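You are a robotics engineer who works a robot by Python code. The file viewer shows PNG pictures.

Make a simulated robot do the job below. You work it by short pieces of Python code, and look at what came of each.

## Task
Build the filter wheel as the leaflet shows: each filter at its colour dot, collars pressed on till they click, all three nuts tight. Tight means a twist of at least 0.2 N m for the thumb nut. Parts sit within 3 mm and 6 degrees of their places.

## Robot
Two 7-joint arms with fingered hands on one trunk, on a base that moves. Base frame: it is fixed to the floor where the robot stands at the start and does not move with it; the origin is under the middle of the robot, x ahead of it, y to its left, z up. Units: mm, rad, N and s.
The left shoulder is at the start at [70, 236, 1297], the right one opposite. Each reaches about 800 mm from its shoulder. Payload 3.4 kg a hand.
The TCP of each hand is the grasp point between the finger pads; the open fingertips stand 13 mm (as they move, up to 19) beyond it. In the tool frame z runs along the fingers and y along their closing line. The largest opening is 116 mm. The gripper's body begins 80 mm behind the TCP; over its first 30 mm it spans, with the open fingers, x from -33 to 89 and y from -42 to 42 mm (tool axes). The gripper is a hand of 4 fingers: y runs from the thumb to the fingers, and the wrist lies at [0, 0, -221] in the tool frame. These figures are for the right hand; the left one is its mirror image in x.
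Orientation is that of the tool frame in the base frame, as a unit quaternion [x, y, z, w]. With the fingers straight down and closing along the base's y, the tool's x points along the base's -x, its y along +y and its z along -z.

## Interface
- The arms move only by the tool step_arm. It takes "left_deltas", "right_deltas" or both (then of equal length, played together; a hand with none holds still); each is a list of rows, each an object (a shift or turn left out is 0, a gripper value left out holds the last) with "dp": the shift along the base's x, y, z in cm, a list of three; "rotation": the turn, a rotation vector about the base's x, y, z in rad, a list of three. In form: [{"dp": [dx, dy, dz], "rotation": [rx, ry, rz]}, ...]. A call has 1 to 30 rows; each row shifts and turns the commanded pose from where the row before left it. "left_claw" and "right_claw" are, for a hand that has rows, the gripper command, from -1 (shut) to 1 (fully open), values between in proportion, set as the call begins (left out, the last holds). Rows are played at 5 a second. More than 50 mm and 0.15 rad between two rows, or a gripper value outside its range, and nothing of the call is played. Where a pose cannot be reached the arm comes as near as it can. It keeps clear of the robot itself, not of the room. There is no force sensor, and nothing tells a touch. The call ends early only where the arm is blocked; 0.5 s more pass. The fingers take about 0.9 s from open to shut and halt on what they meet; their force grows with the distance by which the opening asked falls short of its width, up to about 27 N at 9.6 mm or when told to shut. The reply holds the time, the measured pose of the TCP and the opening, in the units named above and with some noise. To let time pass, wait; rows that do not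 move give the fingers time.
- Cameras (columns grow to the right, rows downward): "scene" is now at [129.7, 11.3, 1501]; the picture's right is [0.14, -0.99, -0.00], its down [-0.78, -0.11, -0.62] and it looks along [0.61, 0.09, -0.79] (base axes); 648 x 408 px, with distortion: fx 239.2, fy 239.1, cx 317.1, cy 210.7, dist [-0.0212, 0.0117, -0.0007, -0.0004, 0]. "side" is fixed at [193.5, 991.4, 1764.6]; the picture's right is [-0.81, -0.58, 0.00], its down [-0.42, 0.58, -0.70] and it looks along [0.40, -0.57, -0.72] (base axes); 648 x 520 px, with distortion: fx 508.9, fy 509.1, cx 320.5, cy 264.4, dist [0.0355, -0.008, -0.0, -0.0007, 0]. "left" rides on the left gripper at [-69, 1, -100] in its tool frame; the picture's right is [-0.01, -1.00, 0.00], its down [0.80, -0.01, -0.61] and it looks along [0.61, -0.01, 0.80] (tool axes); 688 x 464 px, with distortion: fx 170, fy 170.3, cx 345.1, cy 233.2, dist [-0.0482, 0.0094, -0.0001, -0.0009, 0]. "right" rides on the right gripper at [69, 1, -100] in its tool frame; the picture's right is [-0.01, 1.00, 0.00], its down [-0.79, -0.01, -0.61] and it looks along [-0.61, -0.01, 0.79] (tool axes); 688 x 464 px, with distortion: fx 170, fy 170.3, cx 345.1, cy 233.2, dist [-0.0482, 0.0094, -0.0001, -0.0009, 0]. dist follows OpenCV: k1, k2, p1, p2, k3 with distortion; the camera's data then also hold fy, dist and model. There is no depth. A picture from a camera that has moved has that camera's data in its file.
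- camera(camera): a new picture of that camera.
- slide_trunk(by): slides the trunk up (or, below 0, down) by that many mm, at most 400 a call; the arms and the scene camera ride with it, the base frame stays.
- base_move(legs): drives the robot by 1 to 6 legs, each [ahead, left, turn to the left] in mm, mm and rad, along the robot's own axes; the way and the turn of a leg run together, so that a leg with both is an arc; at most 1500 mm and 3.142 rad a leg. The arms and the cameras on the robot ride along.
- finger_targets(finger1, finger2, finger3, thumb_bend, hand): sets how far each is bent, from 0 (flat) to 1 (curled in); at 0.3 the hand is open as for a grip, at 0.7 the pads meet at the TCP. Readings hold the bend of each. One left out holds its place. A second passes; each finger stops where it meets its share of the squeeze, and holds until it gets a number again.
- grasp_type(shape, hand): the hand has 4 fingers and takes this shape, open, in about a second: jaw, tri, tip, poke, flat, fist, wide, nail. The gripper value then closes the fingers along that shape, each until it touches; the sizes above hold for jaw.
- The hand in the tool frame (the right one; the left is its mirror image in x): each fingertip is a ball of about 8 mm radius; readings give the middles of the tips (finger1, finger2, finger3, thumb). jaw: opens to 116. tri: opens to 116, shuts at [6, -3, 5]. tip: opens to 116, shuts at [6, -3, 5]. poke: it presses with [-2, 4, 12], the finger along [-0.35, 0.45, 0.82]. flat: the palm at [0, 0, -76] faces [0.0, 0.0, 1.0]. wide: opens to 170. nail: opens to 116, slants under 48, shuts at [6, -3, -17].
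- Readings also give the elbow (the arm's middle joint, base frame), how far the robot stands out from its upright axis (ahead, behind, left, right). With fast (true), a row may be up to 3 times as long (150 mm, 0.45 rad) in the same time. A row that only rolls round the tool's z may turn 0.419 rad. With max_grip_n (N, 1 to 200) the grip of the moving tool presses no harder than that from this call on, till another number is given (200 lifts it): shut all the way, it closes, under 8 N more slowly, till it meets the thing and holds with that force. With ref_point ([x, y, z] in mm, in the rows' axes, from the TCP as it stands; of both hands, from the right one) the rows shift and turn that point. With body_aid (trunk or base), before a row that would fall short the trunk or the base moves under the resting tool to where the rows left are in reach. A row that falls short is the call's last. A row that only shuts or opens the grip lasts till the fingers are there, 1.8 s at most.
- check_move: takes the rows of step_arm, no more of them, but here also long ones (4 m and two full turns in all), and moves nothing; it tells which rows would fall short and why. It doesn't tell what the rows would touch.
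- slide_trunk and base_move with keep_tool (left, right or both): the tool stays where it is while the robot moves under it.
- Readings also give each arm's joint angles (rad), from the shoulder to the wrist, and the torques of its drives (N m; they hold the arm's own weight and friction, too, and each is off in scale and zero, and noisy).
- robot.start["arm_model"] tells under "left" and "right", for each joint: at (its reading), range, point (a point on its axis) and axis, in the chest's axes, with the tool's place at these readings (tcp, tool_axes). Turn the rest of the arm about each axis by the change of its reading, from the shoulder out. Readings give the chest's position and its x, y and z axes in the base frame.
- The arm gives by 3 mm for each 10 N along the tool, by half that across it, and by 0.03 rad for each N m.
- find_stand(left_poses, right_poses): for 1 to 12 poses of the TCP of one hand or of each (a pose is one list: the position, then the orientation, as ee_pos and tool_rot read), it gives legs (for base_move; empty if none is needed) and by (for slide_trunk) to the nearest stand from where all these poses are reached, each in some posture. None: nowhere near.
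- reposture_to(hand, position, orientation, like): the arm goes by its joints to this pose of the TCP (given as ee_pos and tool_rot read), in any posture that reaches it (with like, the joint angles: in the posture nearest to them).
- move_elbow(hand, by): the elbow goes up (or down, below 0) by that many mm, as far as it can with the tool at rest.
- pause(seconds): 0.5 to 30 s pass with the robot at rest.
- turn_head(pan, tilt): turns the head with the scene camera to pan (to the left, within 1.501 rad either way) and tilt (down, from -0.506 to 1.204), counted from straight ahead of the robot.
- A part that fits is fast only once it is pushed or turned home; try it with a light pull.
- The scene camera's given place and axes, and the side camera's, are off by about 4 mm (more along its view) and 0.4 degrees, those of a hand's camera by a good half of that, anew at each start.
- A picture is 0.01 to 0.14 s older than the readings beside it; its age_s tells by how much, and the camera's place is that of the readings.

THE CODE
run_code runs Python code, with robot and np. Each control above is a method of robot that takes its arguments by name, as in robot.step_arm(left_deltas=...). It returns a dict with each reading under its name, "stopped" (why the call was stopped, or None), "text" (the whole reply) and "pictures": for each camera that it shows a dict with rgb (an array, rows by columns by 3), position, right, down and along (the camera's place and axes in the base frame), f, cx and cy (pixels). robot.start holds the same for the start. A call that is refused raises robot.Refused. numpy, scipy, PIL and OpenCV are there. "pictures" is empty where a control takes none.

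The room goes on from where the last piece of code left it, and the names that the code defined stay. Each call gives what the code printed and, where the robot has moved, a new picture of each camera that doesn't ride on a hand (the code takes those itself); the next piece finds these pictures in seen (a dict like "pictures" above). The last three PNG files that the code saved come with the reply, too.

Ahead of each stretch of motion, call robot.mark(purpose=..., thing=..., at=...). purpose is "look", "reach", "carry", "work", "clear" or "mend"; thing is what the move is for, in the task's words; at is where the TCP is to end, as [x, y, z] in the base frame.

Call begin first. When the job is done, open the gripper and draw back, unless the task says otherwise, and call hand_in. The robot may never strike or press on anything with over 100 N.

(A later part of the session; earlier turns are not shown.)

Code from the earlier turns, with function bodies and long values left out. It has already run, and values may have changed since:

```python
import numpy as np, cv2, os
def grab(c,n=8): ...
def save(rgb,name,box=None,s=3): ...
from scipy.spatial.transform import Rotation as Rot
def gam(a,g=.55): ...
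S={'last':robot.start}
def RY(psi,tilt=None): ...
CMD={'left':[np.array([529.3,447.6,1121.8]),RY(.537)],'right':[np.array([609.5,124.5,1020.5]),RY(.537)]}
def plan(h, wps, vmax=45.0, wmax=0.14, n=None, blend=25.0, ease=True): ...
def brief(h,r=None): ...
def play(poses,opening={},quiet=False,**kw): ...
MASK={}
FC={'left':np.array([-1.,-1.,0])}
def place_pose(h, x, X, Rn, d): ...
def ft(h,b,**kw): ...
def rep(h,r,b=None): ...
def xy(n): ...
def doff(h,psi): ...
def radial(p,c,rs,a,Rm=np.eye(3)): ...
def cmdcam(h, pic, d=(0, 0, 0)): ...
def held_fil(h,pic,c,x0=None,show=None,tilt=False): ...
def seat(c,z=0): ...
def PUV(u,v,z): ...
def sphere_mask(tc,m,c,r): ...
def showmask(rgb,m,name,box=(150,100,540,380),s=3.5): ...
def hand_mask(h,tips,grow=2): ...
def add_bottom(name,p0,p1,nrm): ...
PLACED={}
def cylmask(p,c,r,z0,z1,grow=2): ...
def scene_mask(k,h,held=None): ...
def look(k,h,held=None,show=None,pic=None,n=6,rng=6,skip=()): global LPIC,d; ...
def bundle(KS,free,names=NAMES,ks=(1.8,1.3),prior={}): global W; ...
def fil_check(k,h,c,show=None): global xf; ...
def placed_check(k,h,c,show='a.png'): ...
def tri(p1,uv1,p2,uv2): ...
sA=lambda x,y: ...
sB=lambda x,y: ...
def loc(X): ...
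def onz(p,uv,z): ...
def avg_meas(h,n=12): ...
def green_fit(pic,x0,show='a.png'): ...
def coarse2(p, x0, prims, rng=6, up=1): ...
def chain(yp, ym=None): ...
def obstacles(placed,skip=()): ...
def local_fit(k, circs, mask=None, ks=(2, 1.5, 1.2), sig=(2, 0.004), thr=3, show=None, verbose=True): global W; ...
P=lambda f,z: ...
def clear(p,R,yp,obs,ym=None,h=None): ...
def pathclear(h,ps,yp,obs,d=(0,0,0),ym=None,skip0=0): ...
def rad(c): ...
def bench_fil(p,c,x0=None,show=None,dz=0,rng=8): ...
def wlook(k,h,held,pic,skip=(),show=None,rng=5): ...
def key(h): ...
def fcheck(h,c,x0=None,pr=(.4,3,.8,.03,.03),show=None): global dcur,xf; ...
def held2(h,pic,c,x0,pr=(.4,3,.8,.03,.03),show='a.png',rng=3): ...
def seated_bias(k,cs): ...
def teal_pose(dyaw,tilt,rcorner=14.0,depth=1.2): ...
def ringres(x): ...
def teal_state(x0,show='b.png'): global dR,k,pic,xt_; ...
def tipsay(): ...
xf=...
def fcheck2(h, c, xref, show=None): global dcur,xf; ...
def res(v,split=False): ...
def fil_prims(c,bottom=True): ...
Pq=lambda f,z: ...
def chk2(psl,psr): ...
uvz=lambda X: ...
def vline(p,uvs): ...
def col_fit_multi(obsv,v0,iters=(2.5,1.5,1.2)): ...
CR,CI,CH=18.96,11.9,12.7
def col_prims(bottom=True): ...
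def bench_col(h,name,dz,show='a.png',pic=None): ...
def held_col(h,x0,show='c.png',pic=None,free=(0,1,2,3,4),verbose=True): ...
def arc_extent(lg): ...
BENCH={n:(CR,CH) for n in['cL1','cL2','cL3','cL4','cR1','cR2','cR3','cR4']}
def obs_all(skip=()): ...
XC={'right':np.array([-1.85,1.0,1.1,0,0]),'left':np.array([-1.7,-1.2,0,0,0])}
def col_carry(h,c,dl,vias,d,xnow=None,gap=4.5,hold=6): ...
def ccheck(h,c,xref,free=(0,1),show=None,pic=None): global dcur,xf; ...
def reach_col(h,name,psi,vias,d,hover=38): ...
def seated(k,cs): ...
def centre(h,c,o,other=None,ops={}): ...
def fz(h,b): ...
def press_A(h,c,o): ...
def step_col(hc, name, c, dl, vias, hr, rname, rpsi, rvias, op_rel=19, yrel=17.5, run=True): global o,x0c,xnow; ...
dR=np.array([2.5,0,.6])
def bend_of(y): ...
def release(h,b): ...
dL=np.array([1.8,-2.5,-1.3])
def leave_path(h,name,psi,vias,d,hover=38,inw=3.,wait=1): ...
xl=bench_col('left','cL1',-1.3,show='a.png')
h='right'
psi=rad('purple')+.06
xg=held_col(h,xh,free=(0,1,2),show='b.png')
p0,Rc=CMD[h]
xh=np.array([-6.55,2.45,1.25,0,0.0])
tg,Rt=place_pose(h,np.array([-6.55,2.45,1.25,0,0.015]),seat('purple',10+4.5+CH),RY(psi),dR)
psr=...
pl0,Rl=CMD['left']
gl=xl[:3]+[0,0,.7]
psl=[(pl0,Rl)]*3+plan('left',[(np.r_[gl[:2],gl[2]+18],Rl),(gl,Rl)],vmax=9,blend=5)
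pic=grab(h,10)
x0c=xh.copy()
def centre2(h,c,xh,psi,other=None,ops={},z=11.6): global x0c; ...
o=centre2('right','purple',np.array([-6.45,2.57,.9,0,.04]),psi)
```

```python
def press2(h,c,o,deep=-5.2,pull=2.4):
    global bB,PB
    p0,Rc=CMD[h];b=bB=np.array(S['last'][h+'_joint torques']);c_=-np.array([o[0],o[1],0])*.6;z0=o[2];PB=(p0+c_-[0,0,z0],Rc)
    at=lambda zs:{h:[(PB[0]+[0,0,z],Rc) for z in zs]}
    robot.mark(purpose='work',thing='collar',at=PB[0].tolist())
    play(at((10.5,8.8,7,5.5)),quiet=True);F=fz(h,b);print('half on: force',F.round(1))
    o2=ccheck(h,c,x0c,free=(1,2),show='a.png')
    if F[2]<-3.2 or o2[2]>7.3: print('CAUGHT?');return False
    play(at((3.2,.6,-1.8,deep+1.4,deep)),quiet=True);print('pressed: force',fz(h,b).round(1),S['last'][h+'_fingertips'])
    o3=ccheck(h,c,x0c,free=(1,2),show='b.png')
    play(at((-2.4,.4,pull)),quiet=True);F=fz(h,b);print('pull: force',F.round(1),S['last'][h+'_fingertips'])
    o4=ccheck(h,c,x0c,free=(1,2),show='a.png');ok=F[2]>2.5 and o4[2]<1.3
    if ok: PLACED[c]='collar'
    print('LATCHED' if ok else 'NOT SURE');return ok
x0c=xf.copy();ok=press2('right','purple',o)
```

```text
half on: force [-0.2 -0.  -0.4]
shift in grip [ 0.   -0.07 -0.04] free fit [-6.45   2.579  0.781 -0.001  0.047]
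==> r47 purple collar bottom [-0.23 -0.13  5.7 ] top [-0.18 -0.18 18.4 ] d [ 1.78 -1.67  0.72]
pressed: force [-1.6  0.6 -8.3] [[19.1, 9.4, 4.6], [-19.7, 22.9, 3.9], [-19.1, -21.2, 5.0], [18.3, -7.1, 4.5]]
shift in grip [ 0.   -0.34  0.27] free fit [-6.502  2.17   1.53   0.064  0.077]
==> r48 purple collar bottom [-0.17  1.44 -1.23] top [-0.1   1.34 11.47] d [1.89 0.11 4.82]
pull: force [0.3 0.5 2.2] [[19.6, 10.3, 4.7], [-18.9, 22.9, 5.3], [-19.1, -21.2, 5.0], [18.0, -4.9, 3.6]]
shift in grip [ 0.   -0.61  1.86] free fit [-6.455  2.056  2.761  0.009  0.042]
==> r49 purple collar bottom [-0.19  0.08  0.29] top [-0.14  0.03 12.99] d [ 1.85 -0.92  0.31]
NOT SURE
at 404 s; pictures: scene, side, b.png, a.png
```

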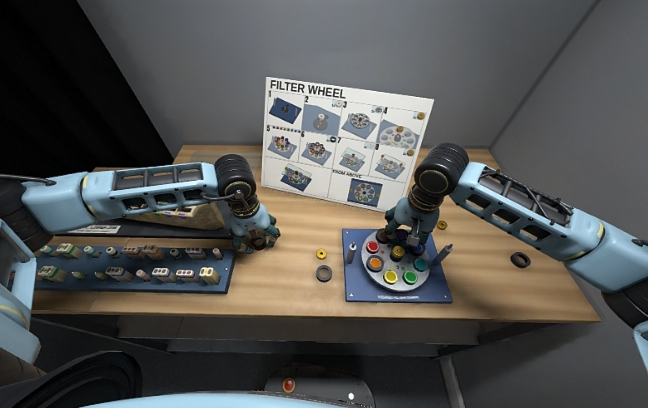

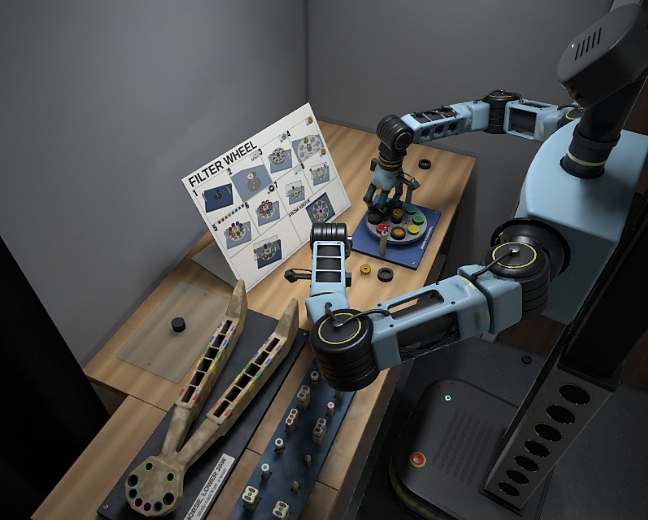

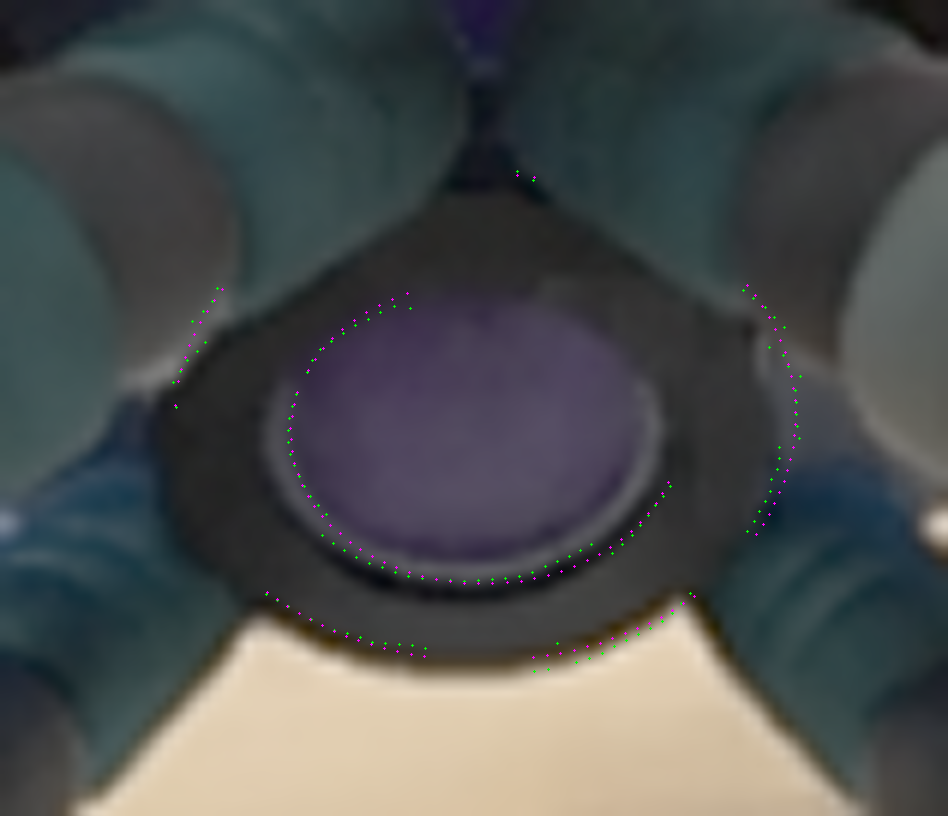

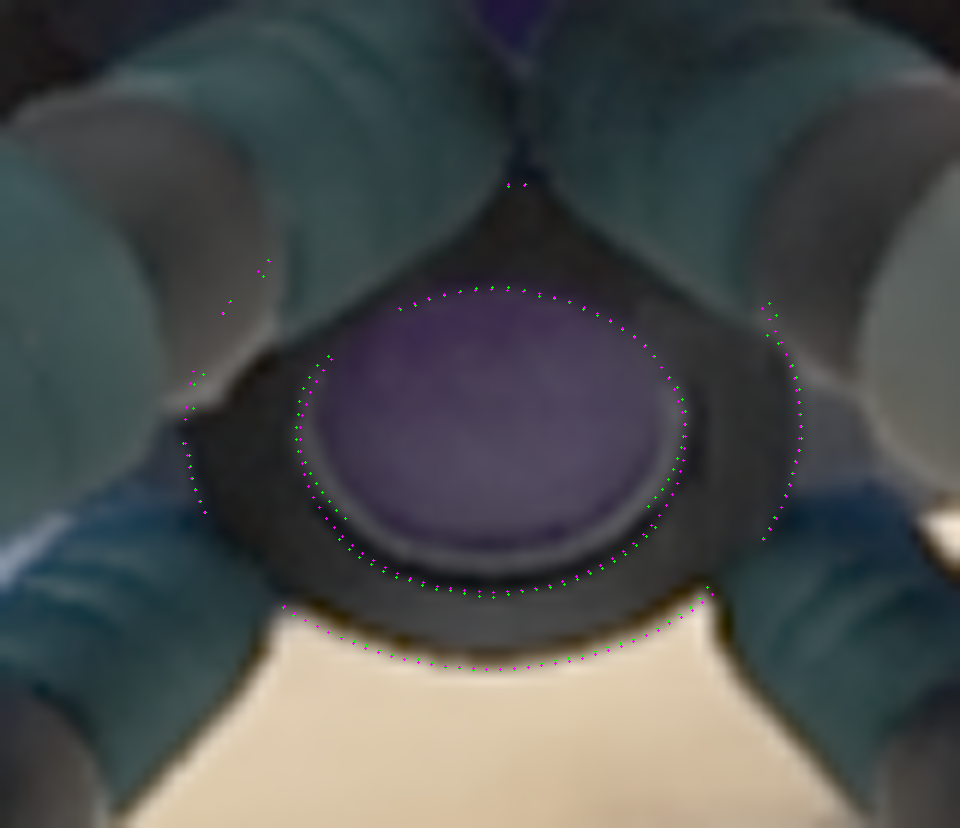

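```python
r=ft('right',None,finger2=bend_of(18.5),finger3=bend_of(17.5));print(fz(h,bB).round(1))
x1=xf.copy();o5=ccheck(h,'purple',x1,free=(1,2))
p0,Rc=CMD[h];play({h:[(p0+[0,0,1],Rc),(p0+[0,0,2.2],Rc)]},quiet=True);print('pull',fz(h,bB).round(1),S['last'][h+'_fingertips'])
o6=ccheck(h,'purple',xf.copy(),free=(1,2),show='a.png')
```

```text
right t 405.5 pos [661.5  46.4 905.8] err [0.  1.  1.1] rerr [0.003 0.002 0.003] yaw -0.154 open 1.5 
  q [1.131, 0.726, -1.265, 1.852, 1.22, -1.646, -0.291] tq [9.67, 1.21, 5.68, 1.25, 0.05, 0.08, -0.13] 
  elbow [494.3, -217.7, 1110.2] tips [[19.6, 10.3, 4.7], [-19.0, 22.0, 6.1], [-18.4, -20.0, 4.5], [18.9, -4.4, 3.3]] [0.68, 0.6, 0.62, 0.73]
[-0.5  0.2  0. ]
shift in grip [0.   0.07 0.91] free fit [-6.102  2.116  3.157  0.016  0.049]
==> r50 purple collar bottom [0.15 0.1  0.03] top [ 0.18  0.05 12.73] d [ 2.11 -0.97  0.95]
pull [-0.8  0.2  2.8] [[19.6, 10.3, 4.7], [-19.0, 22.0, 6.1], [-18.4, -20.0, 4.5], [18.9, -4.4, 3.3]]
shift in grip [ 0.   -0.08  1.34] free fit [-6.197  2.02   4.741  0.007  0.037]
==> r51 purple collar bottom [ 0.27  0.   -0.21] top [ 0.31 -0.05 12.49] d [ 2.22 -0.98 -0.15]
at 406 s; pictures: scene, side, a.png
```

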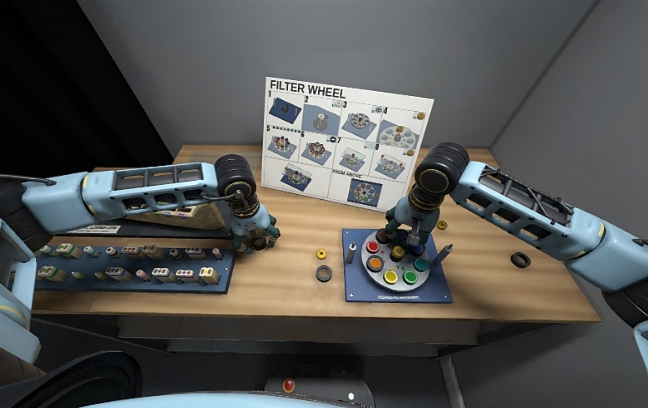

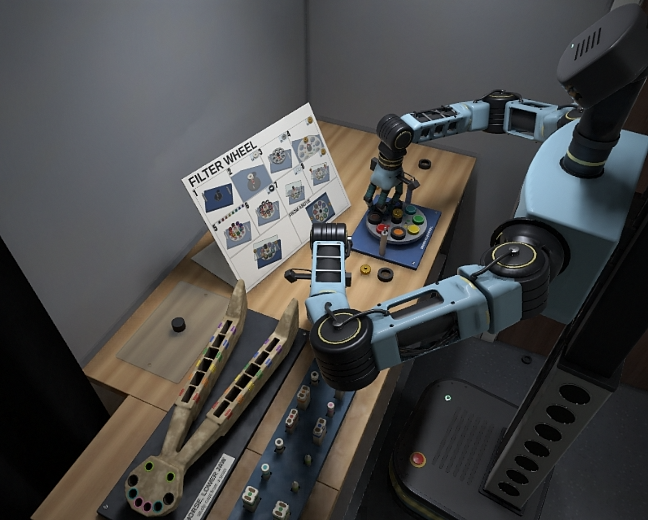

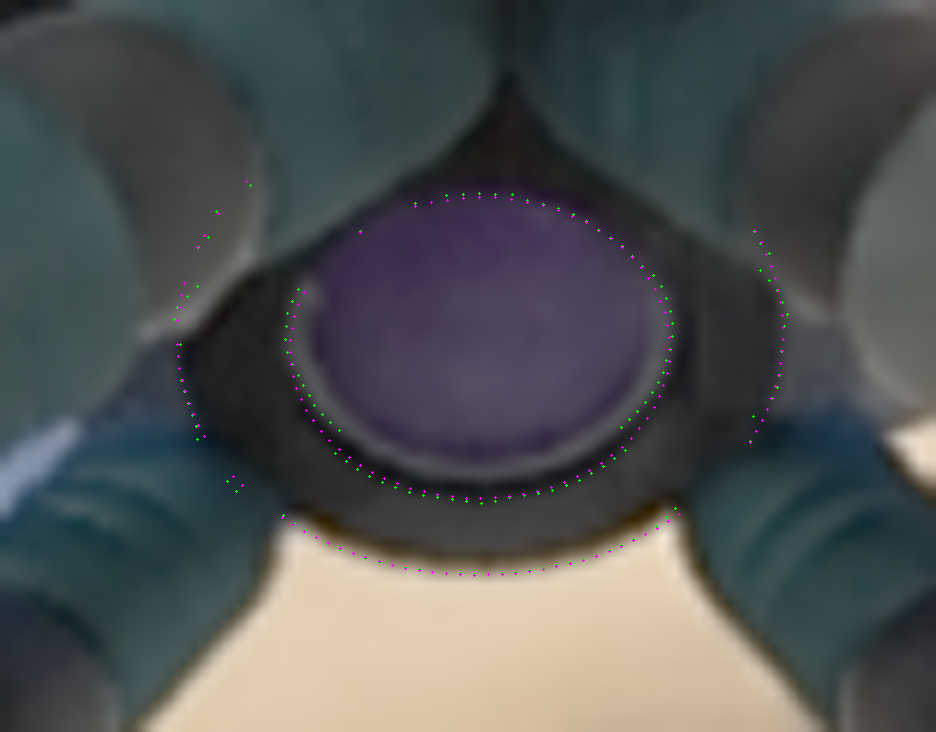

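```python
PLACED['purple']='collar'
robot.mark(purpose='clear',thing='collar',at=CMD['right'][0].tolist())
r=ft('right',None,finger2=bend_of(28),finger3=bend_of(27))
dR=np.array([2.1,-1,.6])
seated(key.__defaults__ and None or 'r51',['green','yellow','red','teal','orange','brown','blue'])
xnow=held_col('left',XC['left'],free=(0,1,2),show='a.png');print(xnow-XC['left'])
```

```text
right t 407.5 pos [660.3  45.8 906.8] err [-1.2  0.4 -0.1] rerr [0.003 0.002 0.003] yaw -0.154 open 1.7 
  q [1.133, 0.726, -1.264, 1.852, 1.223, -1.649, -0.291] tq [10.01, 0.64, 6.18, 1.12, -0.09, 0.11, -0.14] 
  elbow [496.6, -215.4, 1111.3] tips [[19.6, 10.3, 4.7], [-19.3, 28.6, 5.5], [-18.4, -26.9, 5.9], [18.6, -6.0, 3.5]] [0.68, 0.56, 0.57, 0.75]
   green filter [-0.08 -0.21 10.11] [ 0.004 -0.004] 144
   yellow filter [-0.34 -0.03  8.35] [-0.009 -0.088] 63
   red filter [ 0.17  0.13 10.09] [-0.001  0.005] 166
   teal filter [-0.05  0.27  9.92] [-0.01   0.007] 172
   orange collar [-0.06  0.03 12.97] [0.005 0.007] 184
   brown collar [-0.45 -0.27 13.97] [-0.022 -0.015] 139
   blue collar [ 0.05 -0.01 12.99] [0.003 0.003] 94
fit [-0.516 -1.7    0.188  0.     0.   ] sd [0.06  0.024 0.098] n [130, 78, 40] med px 0.105
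[ 0.48433922 -0.75049104  0.18788181  0.          0.        ]
at 407 s; pictures: scene, side, a.png
```

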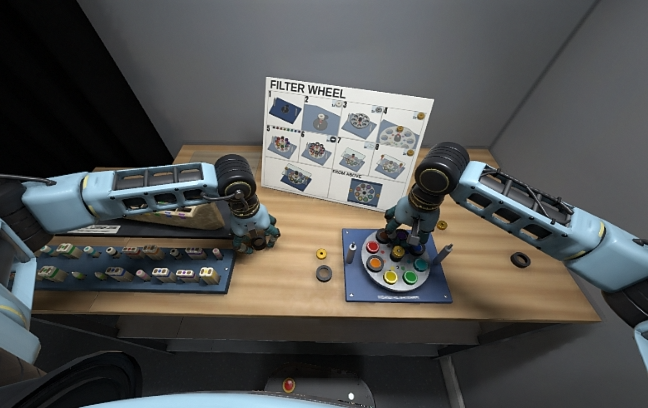

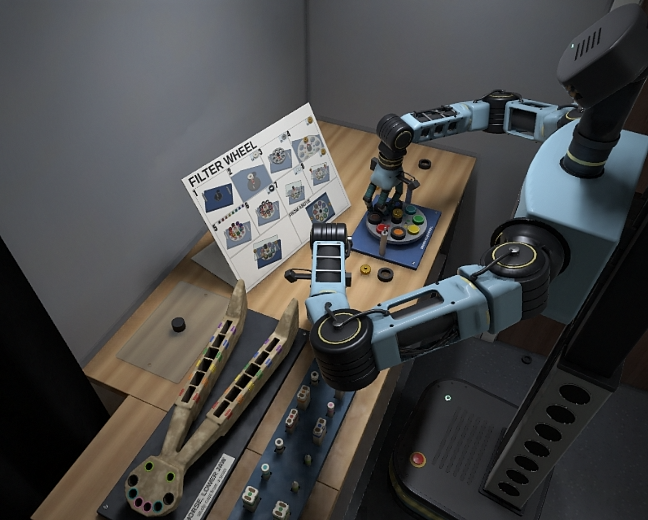

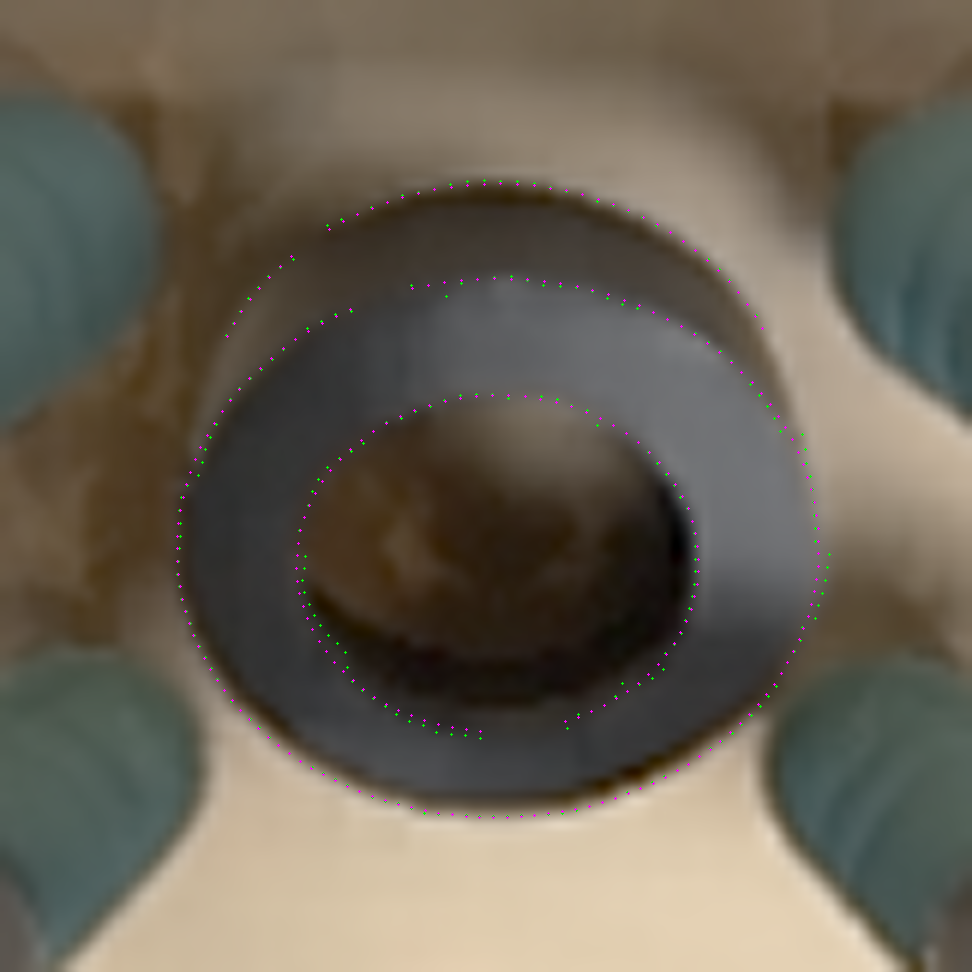

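```python
psr,G=leave_path('right','cR3',-1.74,[(np.array([690,-20,975.]),.2),(np.array([695,-160,965.]),.75)],dR,inw=2.2,wait=0)
Rn=RY(-1.74);sh=Rn.apply([7.,-1.5,0]);n=len(psr)
psr=[(p+sh*np.clip((i-5)/(n-9),0,1),R) for i,(p,R) in enumerate(psr)]
print(len(psr),pathclear('right',psr,9,obs_all(),dR,ym=28))
psc,tg=col_carry('left','green',0,[(np.array([560,290,950.]),0),(np.array([520,150,950.]),0),(np.array([540,50,945.]),0)],dL,xnow)
print(len(psc),pathclear('left',psc,16,obs_all(('cL1',)),dL)[6:])
print(chk2(psc,psr))
print([round(float(np.linalg.norm((a[0]-b[0])[:2]))) for a,b in zip(psc,psr+[psr[-1]]*10)])
```

```text
18 [(-2.6, 'purple'), (-1.2, 'purple'), (1.0, 'purple'), (9.2, 'purple'), (18.8, 'nut'), (34.0, 'studR'), (33.0, 'studR'), (30.4, 'studR'), (30.7, 'studR'), (36.6, 'studR'), (48.0, 'studR'), (62.5, 'studR'), (78.6, 'postR'), (87.8, 'cR3'), (70.7, 'cR3'), (58.0, 'cR3'), (37.6, 'cR3'), (26.9, 'cR3')]
22 [(34.0, 'horn'), (34.0, 'horn'), (38.8, 'horn'), (47.9, 'tooth'), (64.5, 'tooth'), (76.5, 'cL4'), (54.3, 'studL'), (37.7, 'studL'), (19.6, 'studL'), (18.2, 'studL'), (28.8, 'postL'), (31.9, 'orange'), (32.1, 'yellow'), (23.3, 'nut'), (16.1, 'yellow'), (7.8, 'teal')]
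every row is in reach
left fingertips at the last pose, as now bent (base frame): [[565.0, 59.0, 912.0], [533.0, 38.0, 912.0], [561.0, -5.0, 912.0], [593.0, 15.0, 913.0]]
right fingertips at the last pose, as now bent (base frame): [[698.0, -230.0, 898.0], [708.0, -271.0, 897.0], [654.0, -262.0, 897.0], [681.0, -228.0, 900.0]]
True
[357, 357, 357, 357, 375, 405, 432, 452, 460, 454, 448, 443, 436, 435, 436, 438, 414, 381, 348, 318, 303, 302]
at 407 s; pictures: scene, side
```

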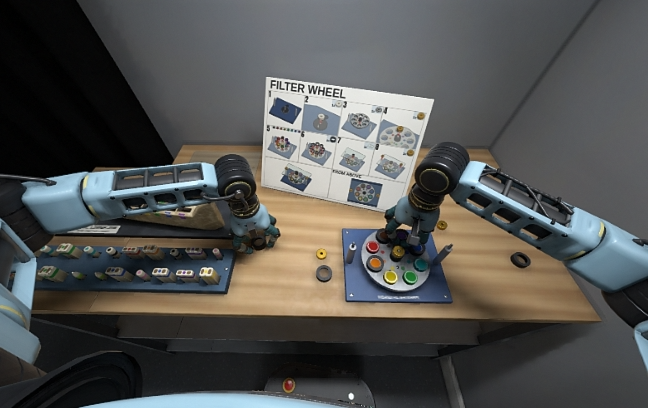

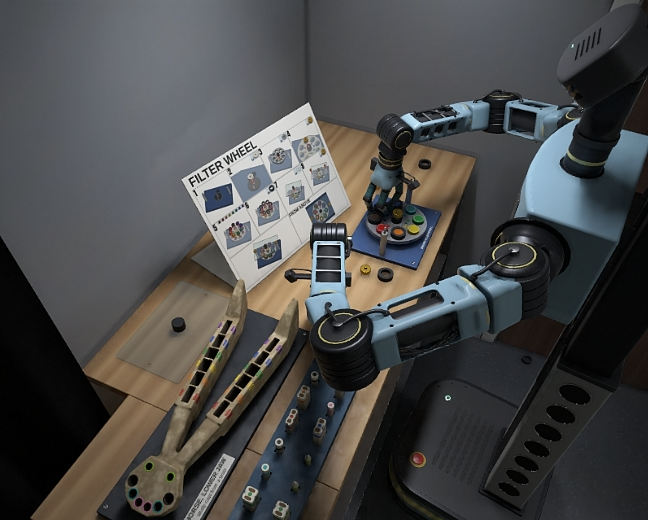

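```python
robot.mark(purpose='carry',thing='collar',at=tg.tolist())
r=play({'left':psc,'right':psr},{'left':0},max_grip_n=4);del BENCH['cL1']
h='left';pic=grab(h,10);xc_=held_col(h,XC[h],pic=pic);save(gam(pic['rgb'],.6),'b.png',s=2)
x0c=np.array([*xc_[:3],0,0]);o=ccheck(h,'green',x0c,pic=pic)
seated(f"l{S.get('n_l','')}" if False else [k for k in MASK if k.startswith('l')][-1],['yellow','red','teal','orange','brown','blue','purple'])
```

```text
left t 413.2 pos [564.3  26.7 918.5] err [ 0.6 -2.8 -0.4] rerr [ 0.002  0.001 -0.001] yaw 0.57 open 17.1 
  q [1.391, -0.23, -1.592, 1.325, -1.745, 1.548, 0.49] tq [12.23, -1.26, 5.29, 1.07, 0.0, -0.01, -0.03] 
  elbow [508.5, 327.9, 1151.5] tips [[-19.0, 16.0, 5.0], [19.5, 17.0, 4.8], [18.3, -15.6, 5.4], [-19.3, -16.1, 4.1]] [0.64, 0.65, 0.65, 0.64]
right t 413.2 pos [ 682.5 -247.6  902.2] err [-2.7 -0.1 -0.4] rerr [-0.003  0.003  0.004] yaw -1.736 open 1.5 
  q [0.949, 1.286, -1.042, 1.597, 1.4, -1.504, 0.503] tq [7.47, 5.13, 6.3, 0.55, 0.05, 0.06, -0.09] 
  elbow [384.3, -316.5, 1153.8] tips [[19.6, 10.3, 4.7], [-19.7, 28.9, 4.4], [-18.8, -27.3, 5.2], [18.2, -4.6, 3.0]] [0.68, 0.55, 0.56, 0.72]
fit [-2.2   -1.247 -0.261  0.004  0.   ] sd [0.089 0.029 0.149 0.006 0.004] n [76, 78, 15] med px 0.099
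shift in grip [ 0.01 -0.01  0.  ] free fit [-2.122 -1.252 -0.158  0.002  0.004]
==> l60 green collar bottom [ 0.09  0.46 14.78] top [ 0.11  0.43 27.48] d [ 0.75 -2.44 -1.28]
   yellow filter [ 2.14 -1.02 15.46] [-0.002 -0.033] 103
   red filter [ 0.18 -0.16 10.64] [-0.01   0.017] 105
   teal filter [ 0.09  1.44 12.29] [0.039 0.018] 106
   orange collar [-0.05 -0.01 12.98] [-0.     0.014] 201
   brown collar [-0.15 -0.16 13.24] [-0.017  0.022] 60
   blue collar [ 0.11 -0.1  12.76] [-0.006 -0.01 ] 203
   purple collar [-0.02 -0.   13.2 ] [ 0.012 -0.008] 134
at 413 s; pictures: scene, side, c.png, b.png
```

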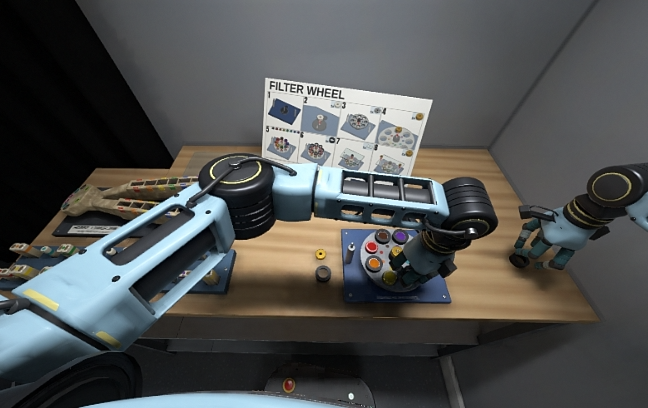

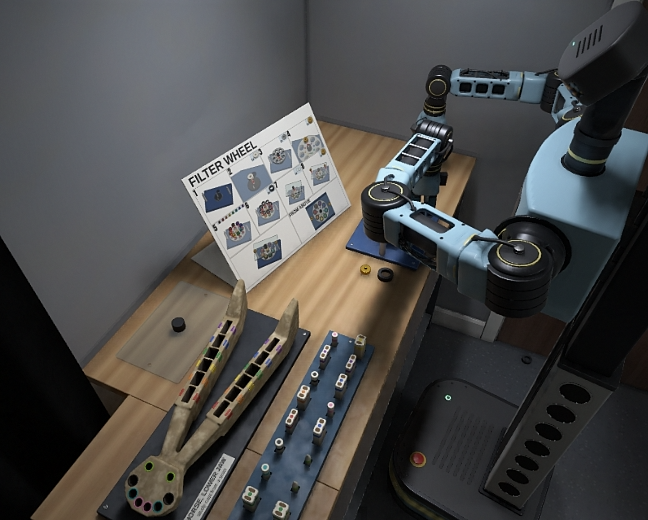

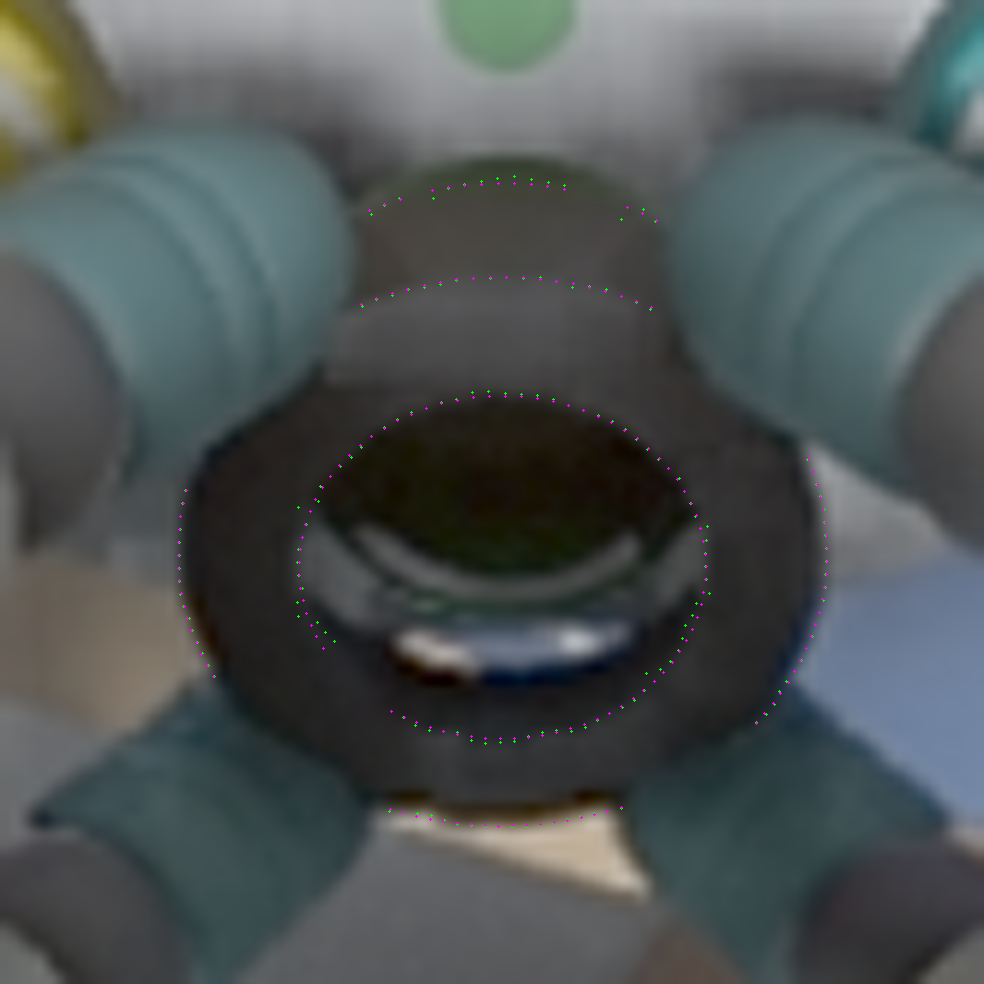

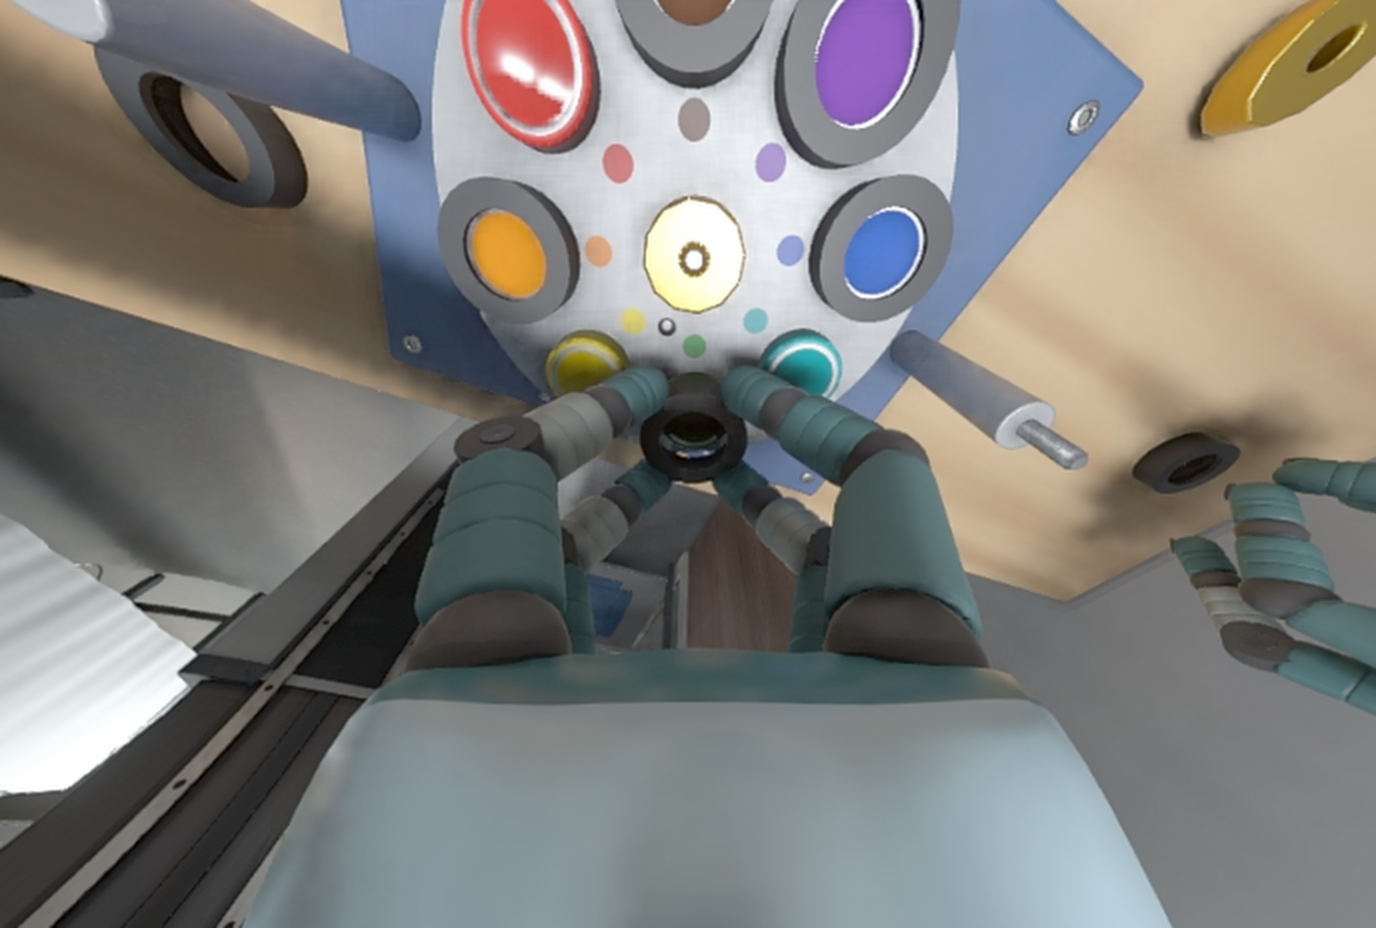

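```python
o=centre('left','green',o)
if np.hypot(*o[:2])<.65:
    x0c=np.array([*xf[:3],0,0]);ok=press2('left','green',o,deep=-5.0,pull=1.6);brief('left')
```

```text
shift in grip [ 0.02 -0.01  0.  ] free fit [-2.09  -1.266 -0.106  0.001  0.007]
==> l61 green collar bottom [ 0.12 -0.08 12.03] top [ 0.15 -0.12 24.73] d [ 0.85 -2.59 -0.75]
half on: force [ 0.2  0.1 -0.2]
shift in grip [0.   0.03 0.01] free fit [-2.09  -1.224 -0.08   0.002  0.008]
==> l62 green collar bottom [-0.26 -0.25  5.43] top [-0.22 -0.29 18.13] d [ 0.57 -2.84 -0.81]
pressed: force [-1.   0.2 -8.7] [[-18.8, 13.9, 3.5], [18.8, 14.7, 3.8], [19.2, -13.6, 3.8], [-18.5, -14.9, 3.4]]
shift in grip [ 0.   -0.13 -1.  ] free fit [-2.389 -1.422 -1.546 -0.008  0.   ]
==> l63 green collar bottom [-0.24 -0.05  0.  ] top [-0.21 -0.07 12.7 ] d [ 0.5  -2.48  3.25]
pull: force [-0.2 -0.4  5.8] [[-19.2, 14.2, 3.3], [18.8, 14.7, 3.8], [19.1, -13.3, 5.8], [-18.5, -14.9, 3.4]]
shift in grip [ 0.    0.04 -0.29] free fit [-2.339 -1.211 -0.768  0.001 -0.002]
==> l64 green collar bottom [-0.15 -0.05  0.05] top [-0.13 -0.08 12.75] d [ 0.67 -2.64 -2.59]
LATCHED
left t 417.5 pos [563.5  26.9 902.3] err [-0.1 -2.2 -2.8] rerr [ 0.002  0.001 -0.003] yaw 0.568 open 15.6 
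  q [1.37, -0.234, -1.618, 1.311, -1.761, 1.522, 0.487] tq [13.14, -2.07, 6.52, 1.29, 0.07, -0.08, 0.0] 
  elbow [507.6, 330.4, 1145.4] tips [[-19.2, 14.2, 3.3], [18.8, 14.7, 3.8], [19.1, -13.3, 5.8], [-18.5, -14.9, 3.4]] [0.66, 0.66, 0.67, 0.64]
at 418 s; pictures: scene, side, b.png, a.png
```

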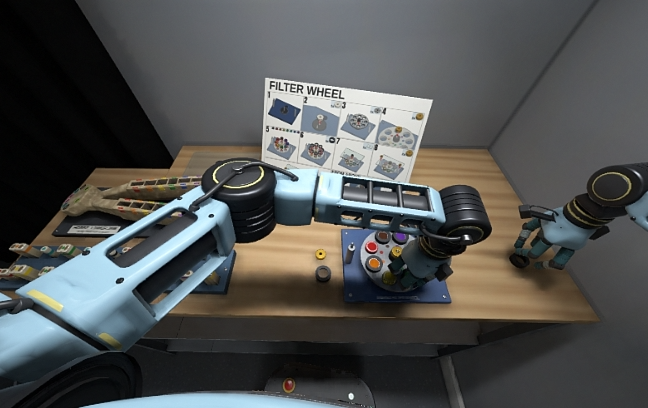

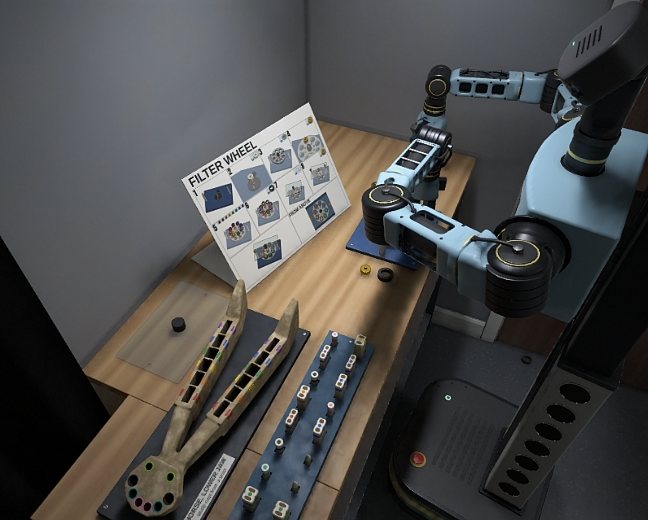

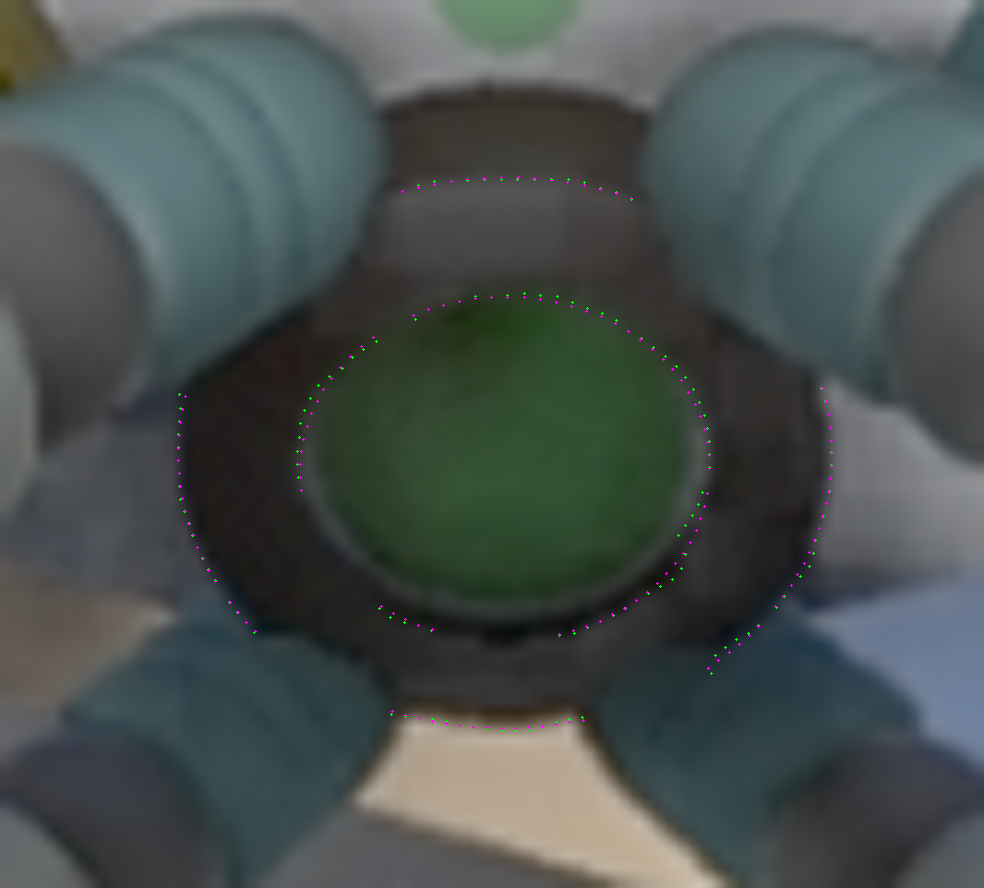

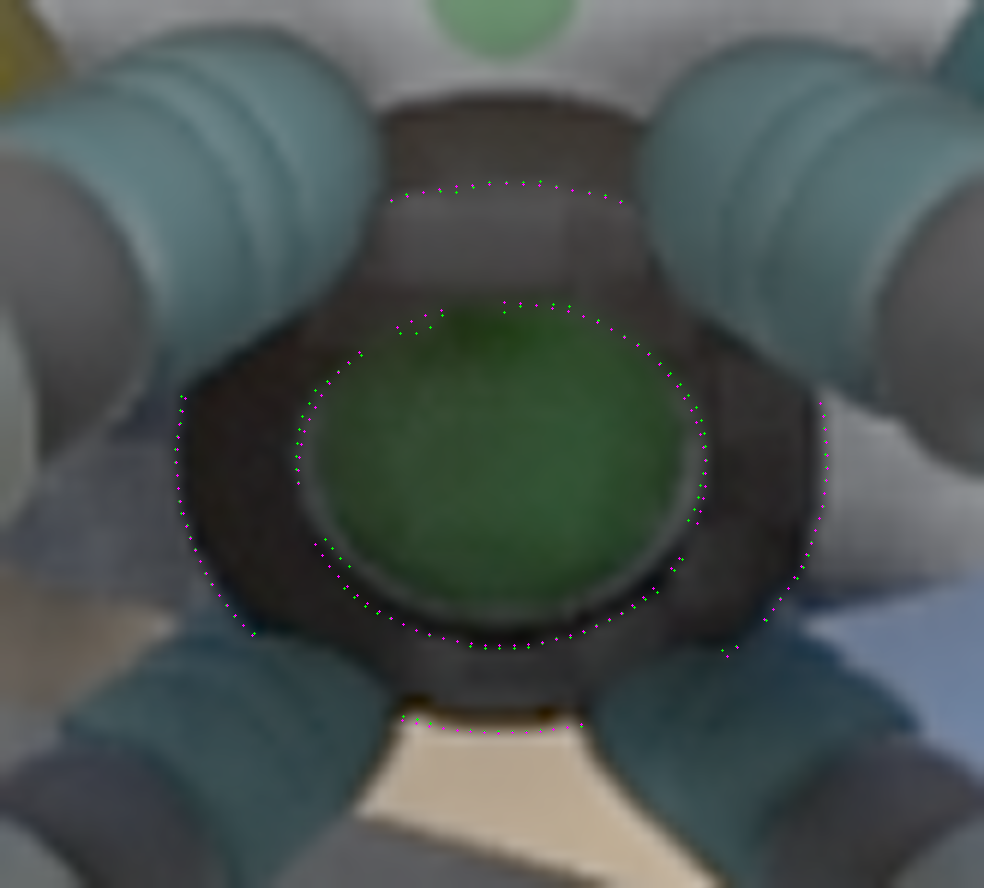

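```python
robot.mark(purpose='clear',thing='collar',at=CMD['left'][0].tolist())
ft('left',None,finger1=bend_of(15.3),thumb_bend=.638,finger2=bend_of(28),finger3=bend_of(28));print(fz('left',bB).round(1))
xr=bench_col('right','cR3',.6,show='a.png')
dL=np.array([.7,-2.6,-.9])
ob=obs_all(('cL4',))
for ps_ in(-1.79,-1.5,-1.2,-.9,-.6,-.3,0,.3):
    R_=RY(ps_);p=xy('cL4')+[0,0,CH+.5]+R_.apply([-7,0,0]);print(ps_,clear(p,R_,27,ob,ym=15,h='left'),clear(p,R_,27,ob,ym=8,h='left'))
```

```text
left t 419.0 pos [563.   26.7 904.8] err [-0.6 -2.4 -0.3] rerr [0.002 0.001 0.001] yaw 0.571 open 19.4 
  q [1.372, -0.236, -1.614, 1.311, -1.759, 1.524, 0.487] tq [11.67, -2.38, 5.32, 1.07, 0.03, -0.49, -0.02] 
  elbow [506.7, 328.0, 1145.5] tips [[-19.0, 16.0, 5.0], [19.7, 17.0, 3.5], [19.1, -16.6, 4.8], [-18.1, -18.0, 4.1]] [0.64, 0.64, 0.64, 0.62]
[-1.   1.3  0.6]
fit [ 686.786 -255.087  864.216    0.       0.   ] sd [0.085 0.045] n [34, 19, 22] med px 0.098
cR3 from cmd [  1.6   -7.59 -38.4 ] from map [-0.8   0.56]
-1.79 (-2.5, 'nutA') (-2.5, 'nutA')
-1.5 (-3.2, 'nutA') (-3.2, 'nutA')
-1.2 (1.7, 'studL') (1.7, 'studL')
-0.9 (-8.1, 'studL') (-8.1, 'studL')
-0.6 (-1.4, 'nutA') (2.3, 'studL')
-0.3 (-3.3, 'nutA') (-0.1, 'nutA')
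0 (0.9, 'nutA') (0.9, 'nutA')
0.3 (3.2, 'postL') (4.6, 'nutA')
at 419 s; pictures: scene, side, a.png
```

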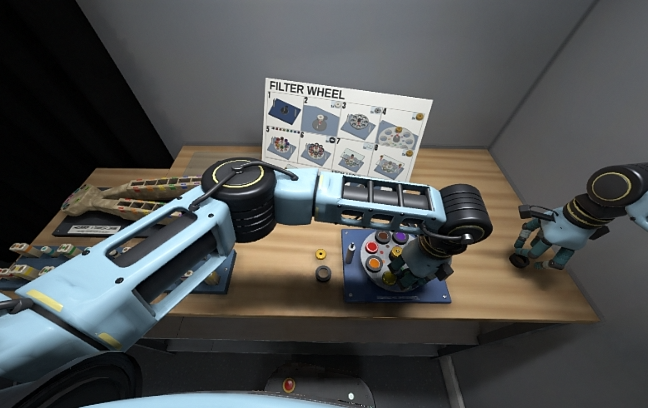

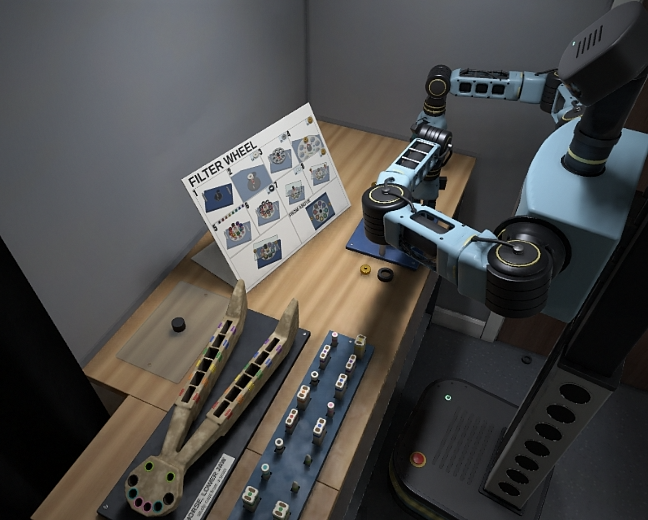

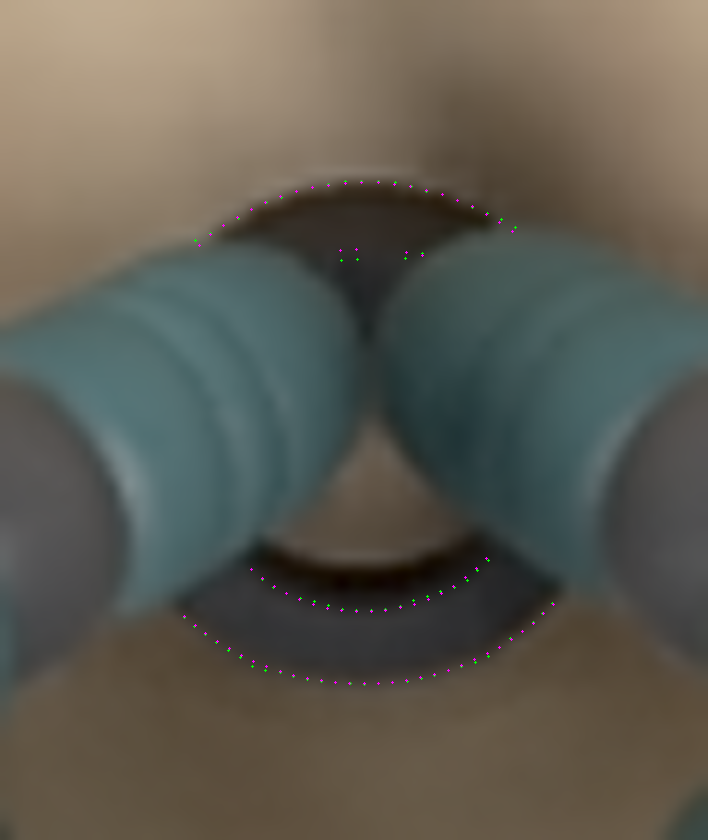

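```python
for ps_ in(.2,.35,.45,.55,.7,.85,1.0,1.3):
    R_=RY(ps_);out=[]
    for s in(5,7):
        p=xy('cL4')+[0,0,CH+1]+R_.apply([-s,0,0]);out+=[clear(p,R_,27,ob,ym=16,h='left'),clear(p,R_,25,ob,ym=8,h='left')]
    print(ps_,out)
```

```text
0.2 [(1.1, 'postL'), (5.3, 'nutA'), (0.5, 'postL'), (3.3, 'nutA')]
0.35 [(3.9, 'postL'), (6.2, 'nutA'), (4.2, 'postL'), (4.3, 'nutA')]
0.45 [(6.6, 'nutA'), (5.1, 'nutA'), (4.8, 'nutA'), (3.1, 'nutA')]
0.55 [(4.5, 'nutA'), (3.8, 'nutA'), (2.5, 'nutA'), (1.8, 'nutA')]
0.7 [(1.6, 'nutA'), (2.2, 'nutA'), (-0.4, 'nutA'), (0.4, 'nutA')]
0.85 [(-1.0, 'nutA'), (0.8, 'postL'), (-2.9, 'nutA'), (-0.2, 'nutA')]
1.0 [(-2.3, 'nutA'), (0.2, 'postL'), (-3.6, 'nutA'), (0.5, 'nutA')]
1.3 [(-0.3, 'nutA'), (4.6, 'nutA'), (-0.6, 'nutA'), (4.4, 'nutA')]
at 419 s; pictures: none, as the robot has not moved
```

```python
psl,G=leave_path('left','cL4',.4,[(np.array([535,80,965.]),.3),(np.array([520,190,965.]),.8)],dL,inw=3.3,wait=2)
sh=RY(.4).apply([-6.,0,0]);n=len(psl)
psl=[(p+sh*np.clip((i-6)/(n-10),0,1),R) for i,(p,R) in enumerate(psl)]
print(len(psl),pathclear('left',psl,28,obs_all(),dL,ym=16)[2:])
pr0,Rr=CMD['right'];gr=xr[:3]+[0,0,1.3]+Rr.apply([7.2,-1.3,0]);print(gr,pr0)
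psr=[(pr0,Rr)]*3+plan('right',[(np.r_[gr[:2],gr[2]+18],Rr),(gr,Rr)],vmax=9,blend=5)
if chk2(psl,psr):
    robot.mark(purpose='reach',thing='collar',at=gr.tolist())
    r=play({'left':psl[:2]},max_grip_n=30,quiet=True);rep('left',r)
```

```text
15 [(-2.1, 'green'), (-1.0, 'green'), (0.0, 'green'), (6.8, 'green'), (17.8, 'nut'), (29.3, 'nut'), (45.7, 'nut'), (36.9, 'studL'), (29.0, 'studL'), (25.2, 'studL'), (13.9, 'studL'), (9.9, 'studL'), (6.2, 'postL')]
[ 686.7172358  -247.77058967  865.51564093] [ 685.18430439 -247.4931778   902.61564093]
every row is in reach
left fingertips at the last pose, as now bent (base frame): [[565.0, 239.0, 898.0], [530.0, 226.0, 899.0], [543.0, 194.0, 898.0], [578.0, 207.0, 898.0]]
right fingertips at the last pose, as now bent (base frame): [[699.0, -231.0, 861.0], [711.0, -271.0, 861.0], [655.0, -262.0, 861.0], [684.0, -229.0, 863.0]]
t 420.1 open 19.3 tips [[-18.8, 14.7, 3.7], [19.2, 29.0, 4.2], [19.3, -28.2, 4.6], [-17.7, -19.5, 3.7]] [0.65, 0.55, 0.56, 0.61]
at 420 s; pictures: scene, side
```

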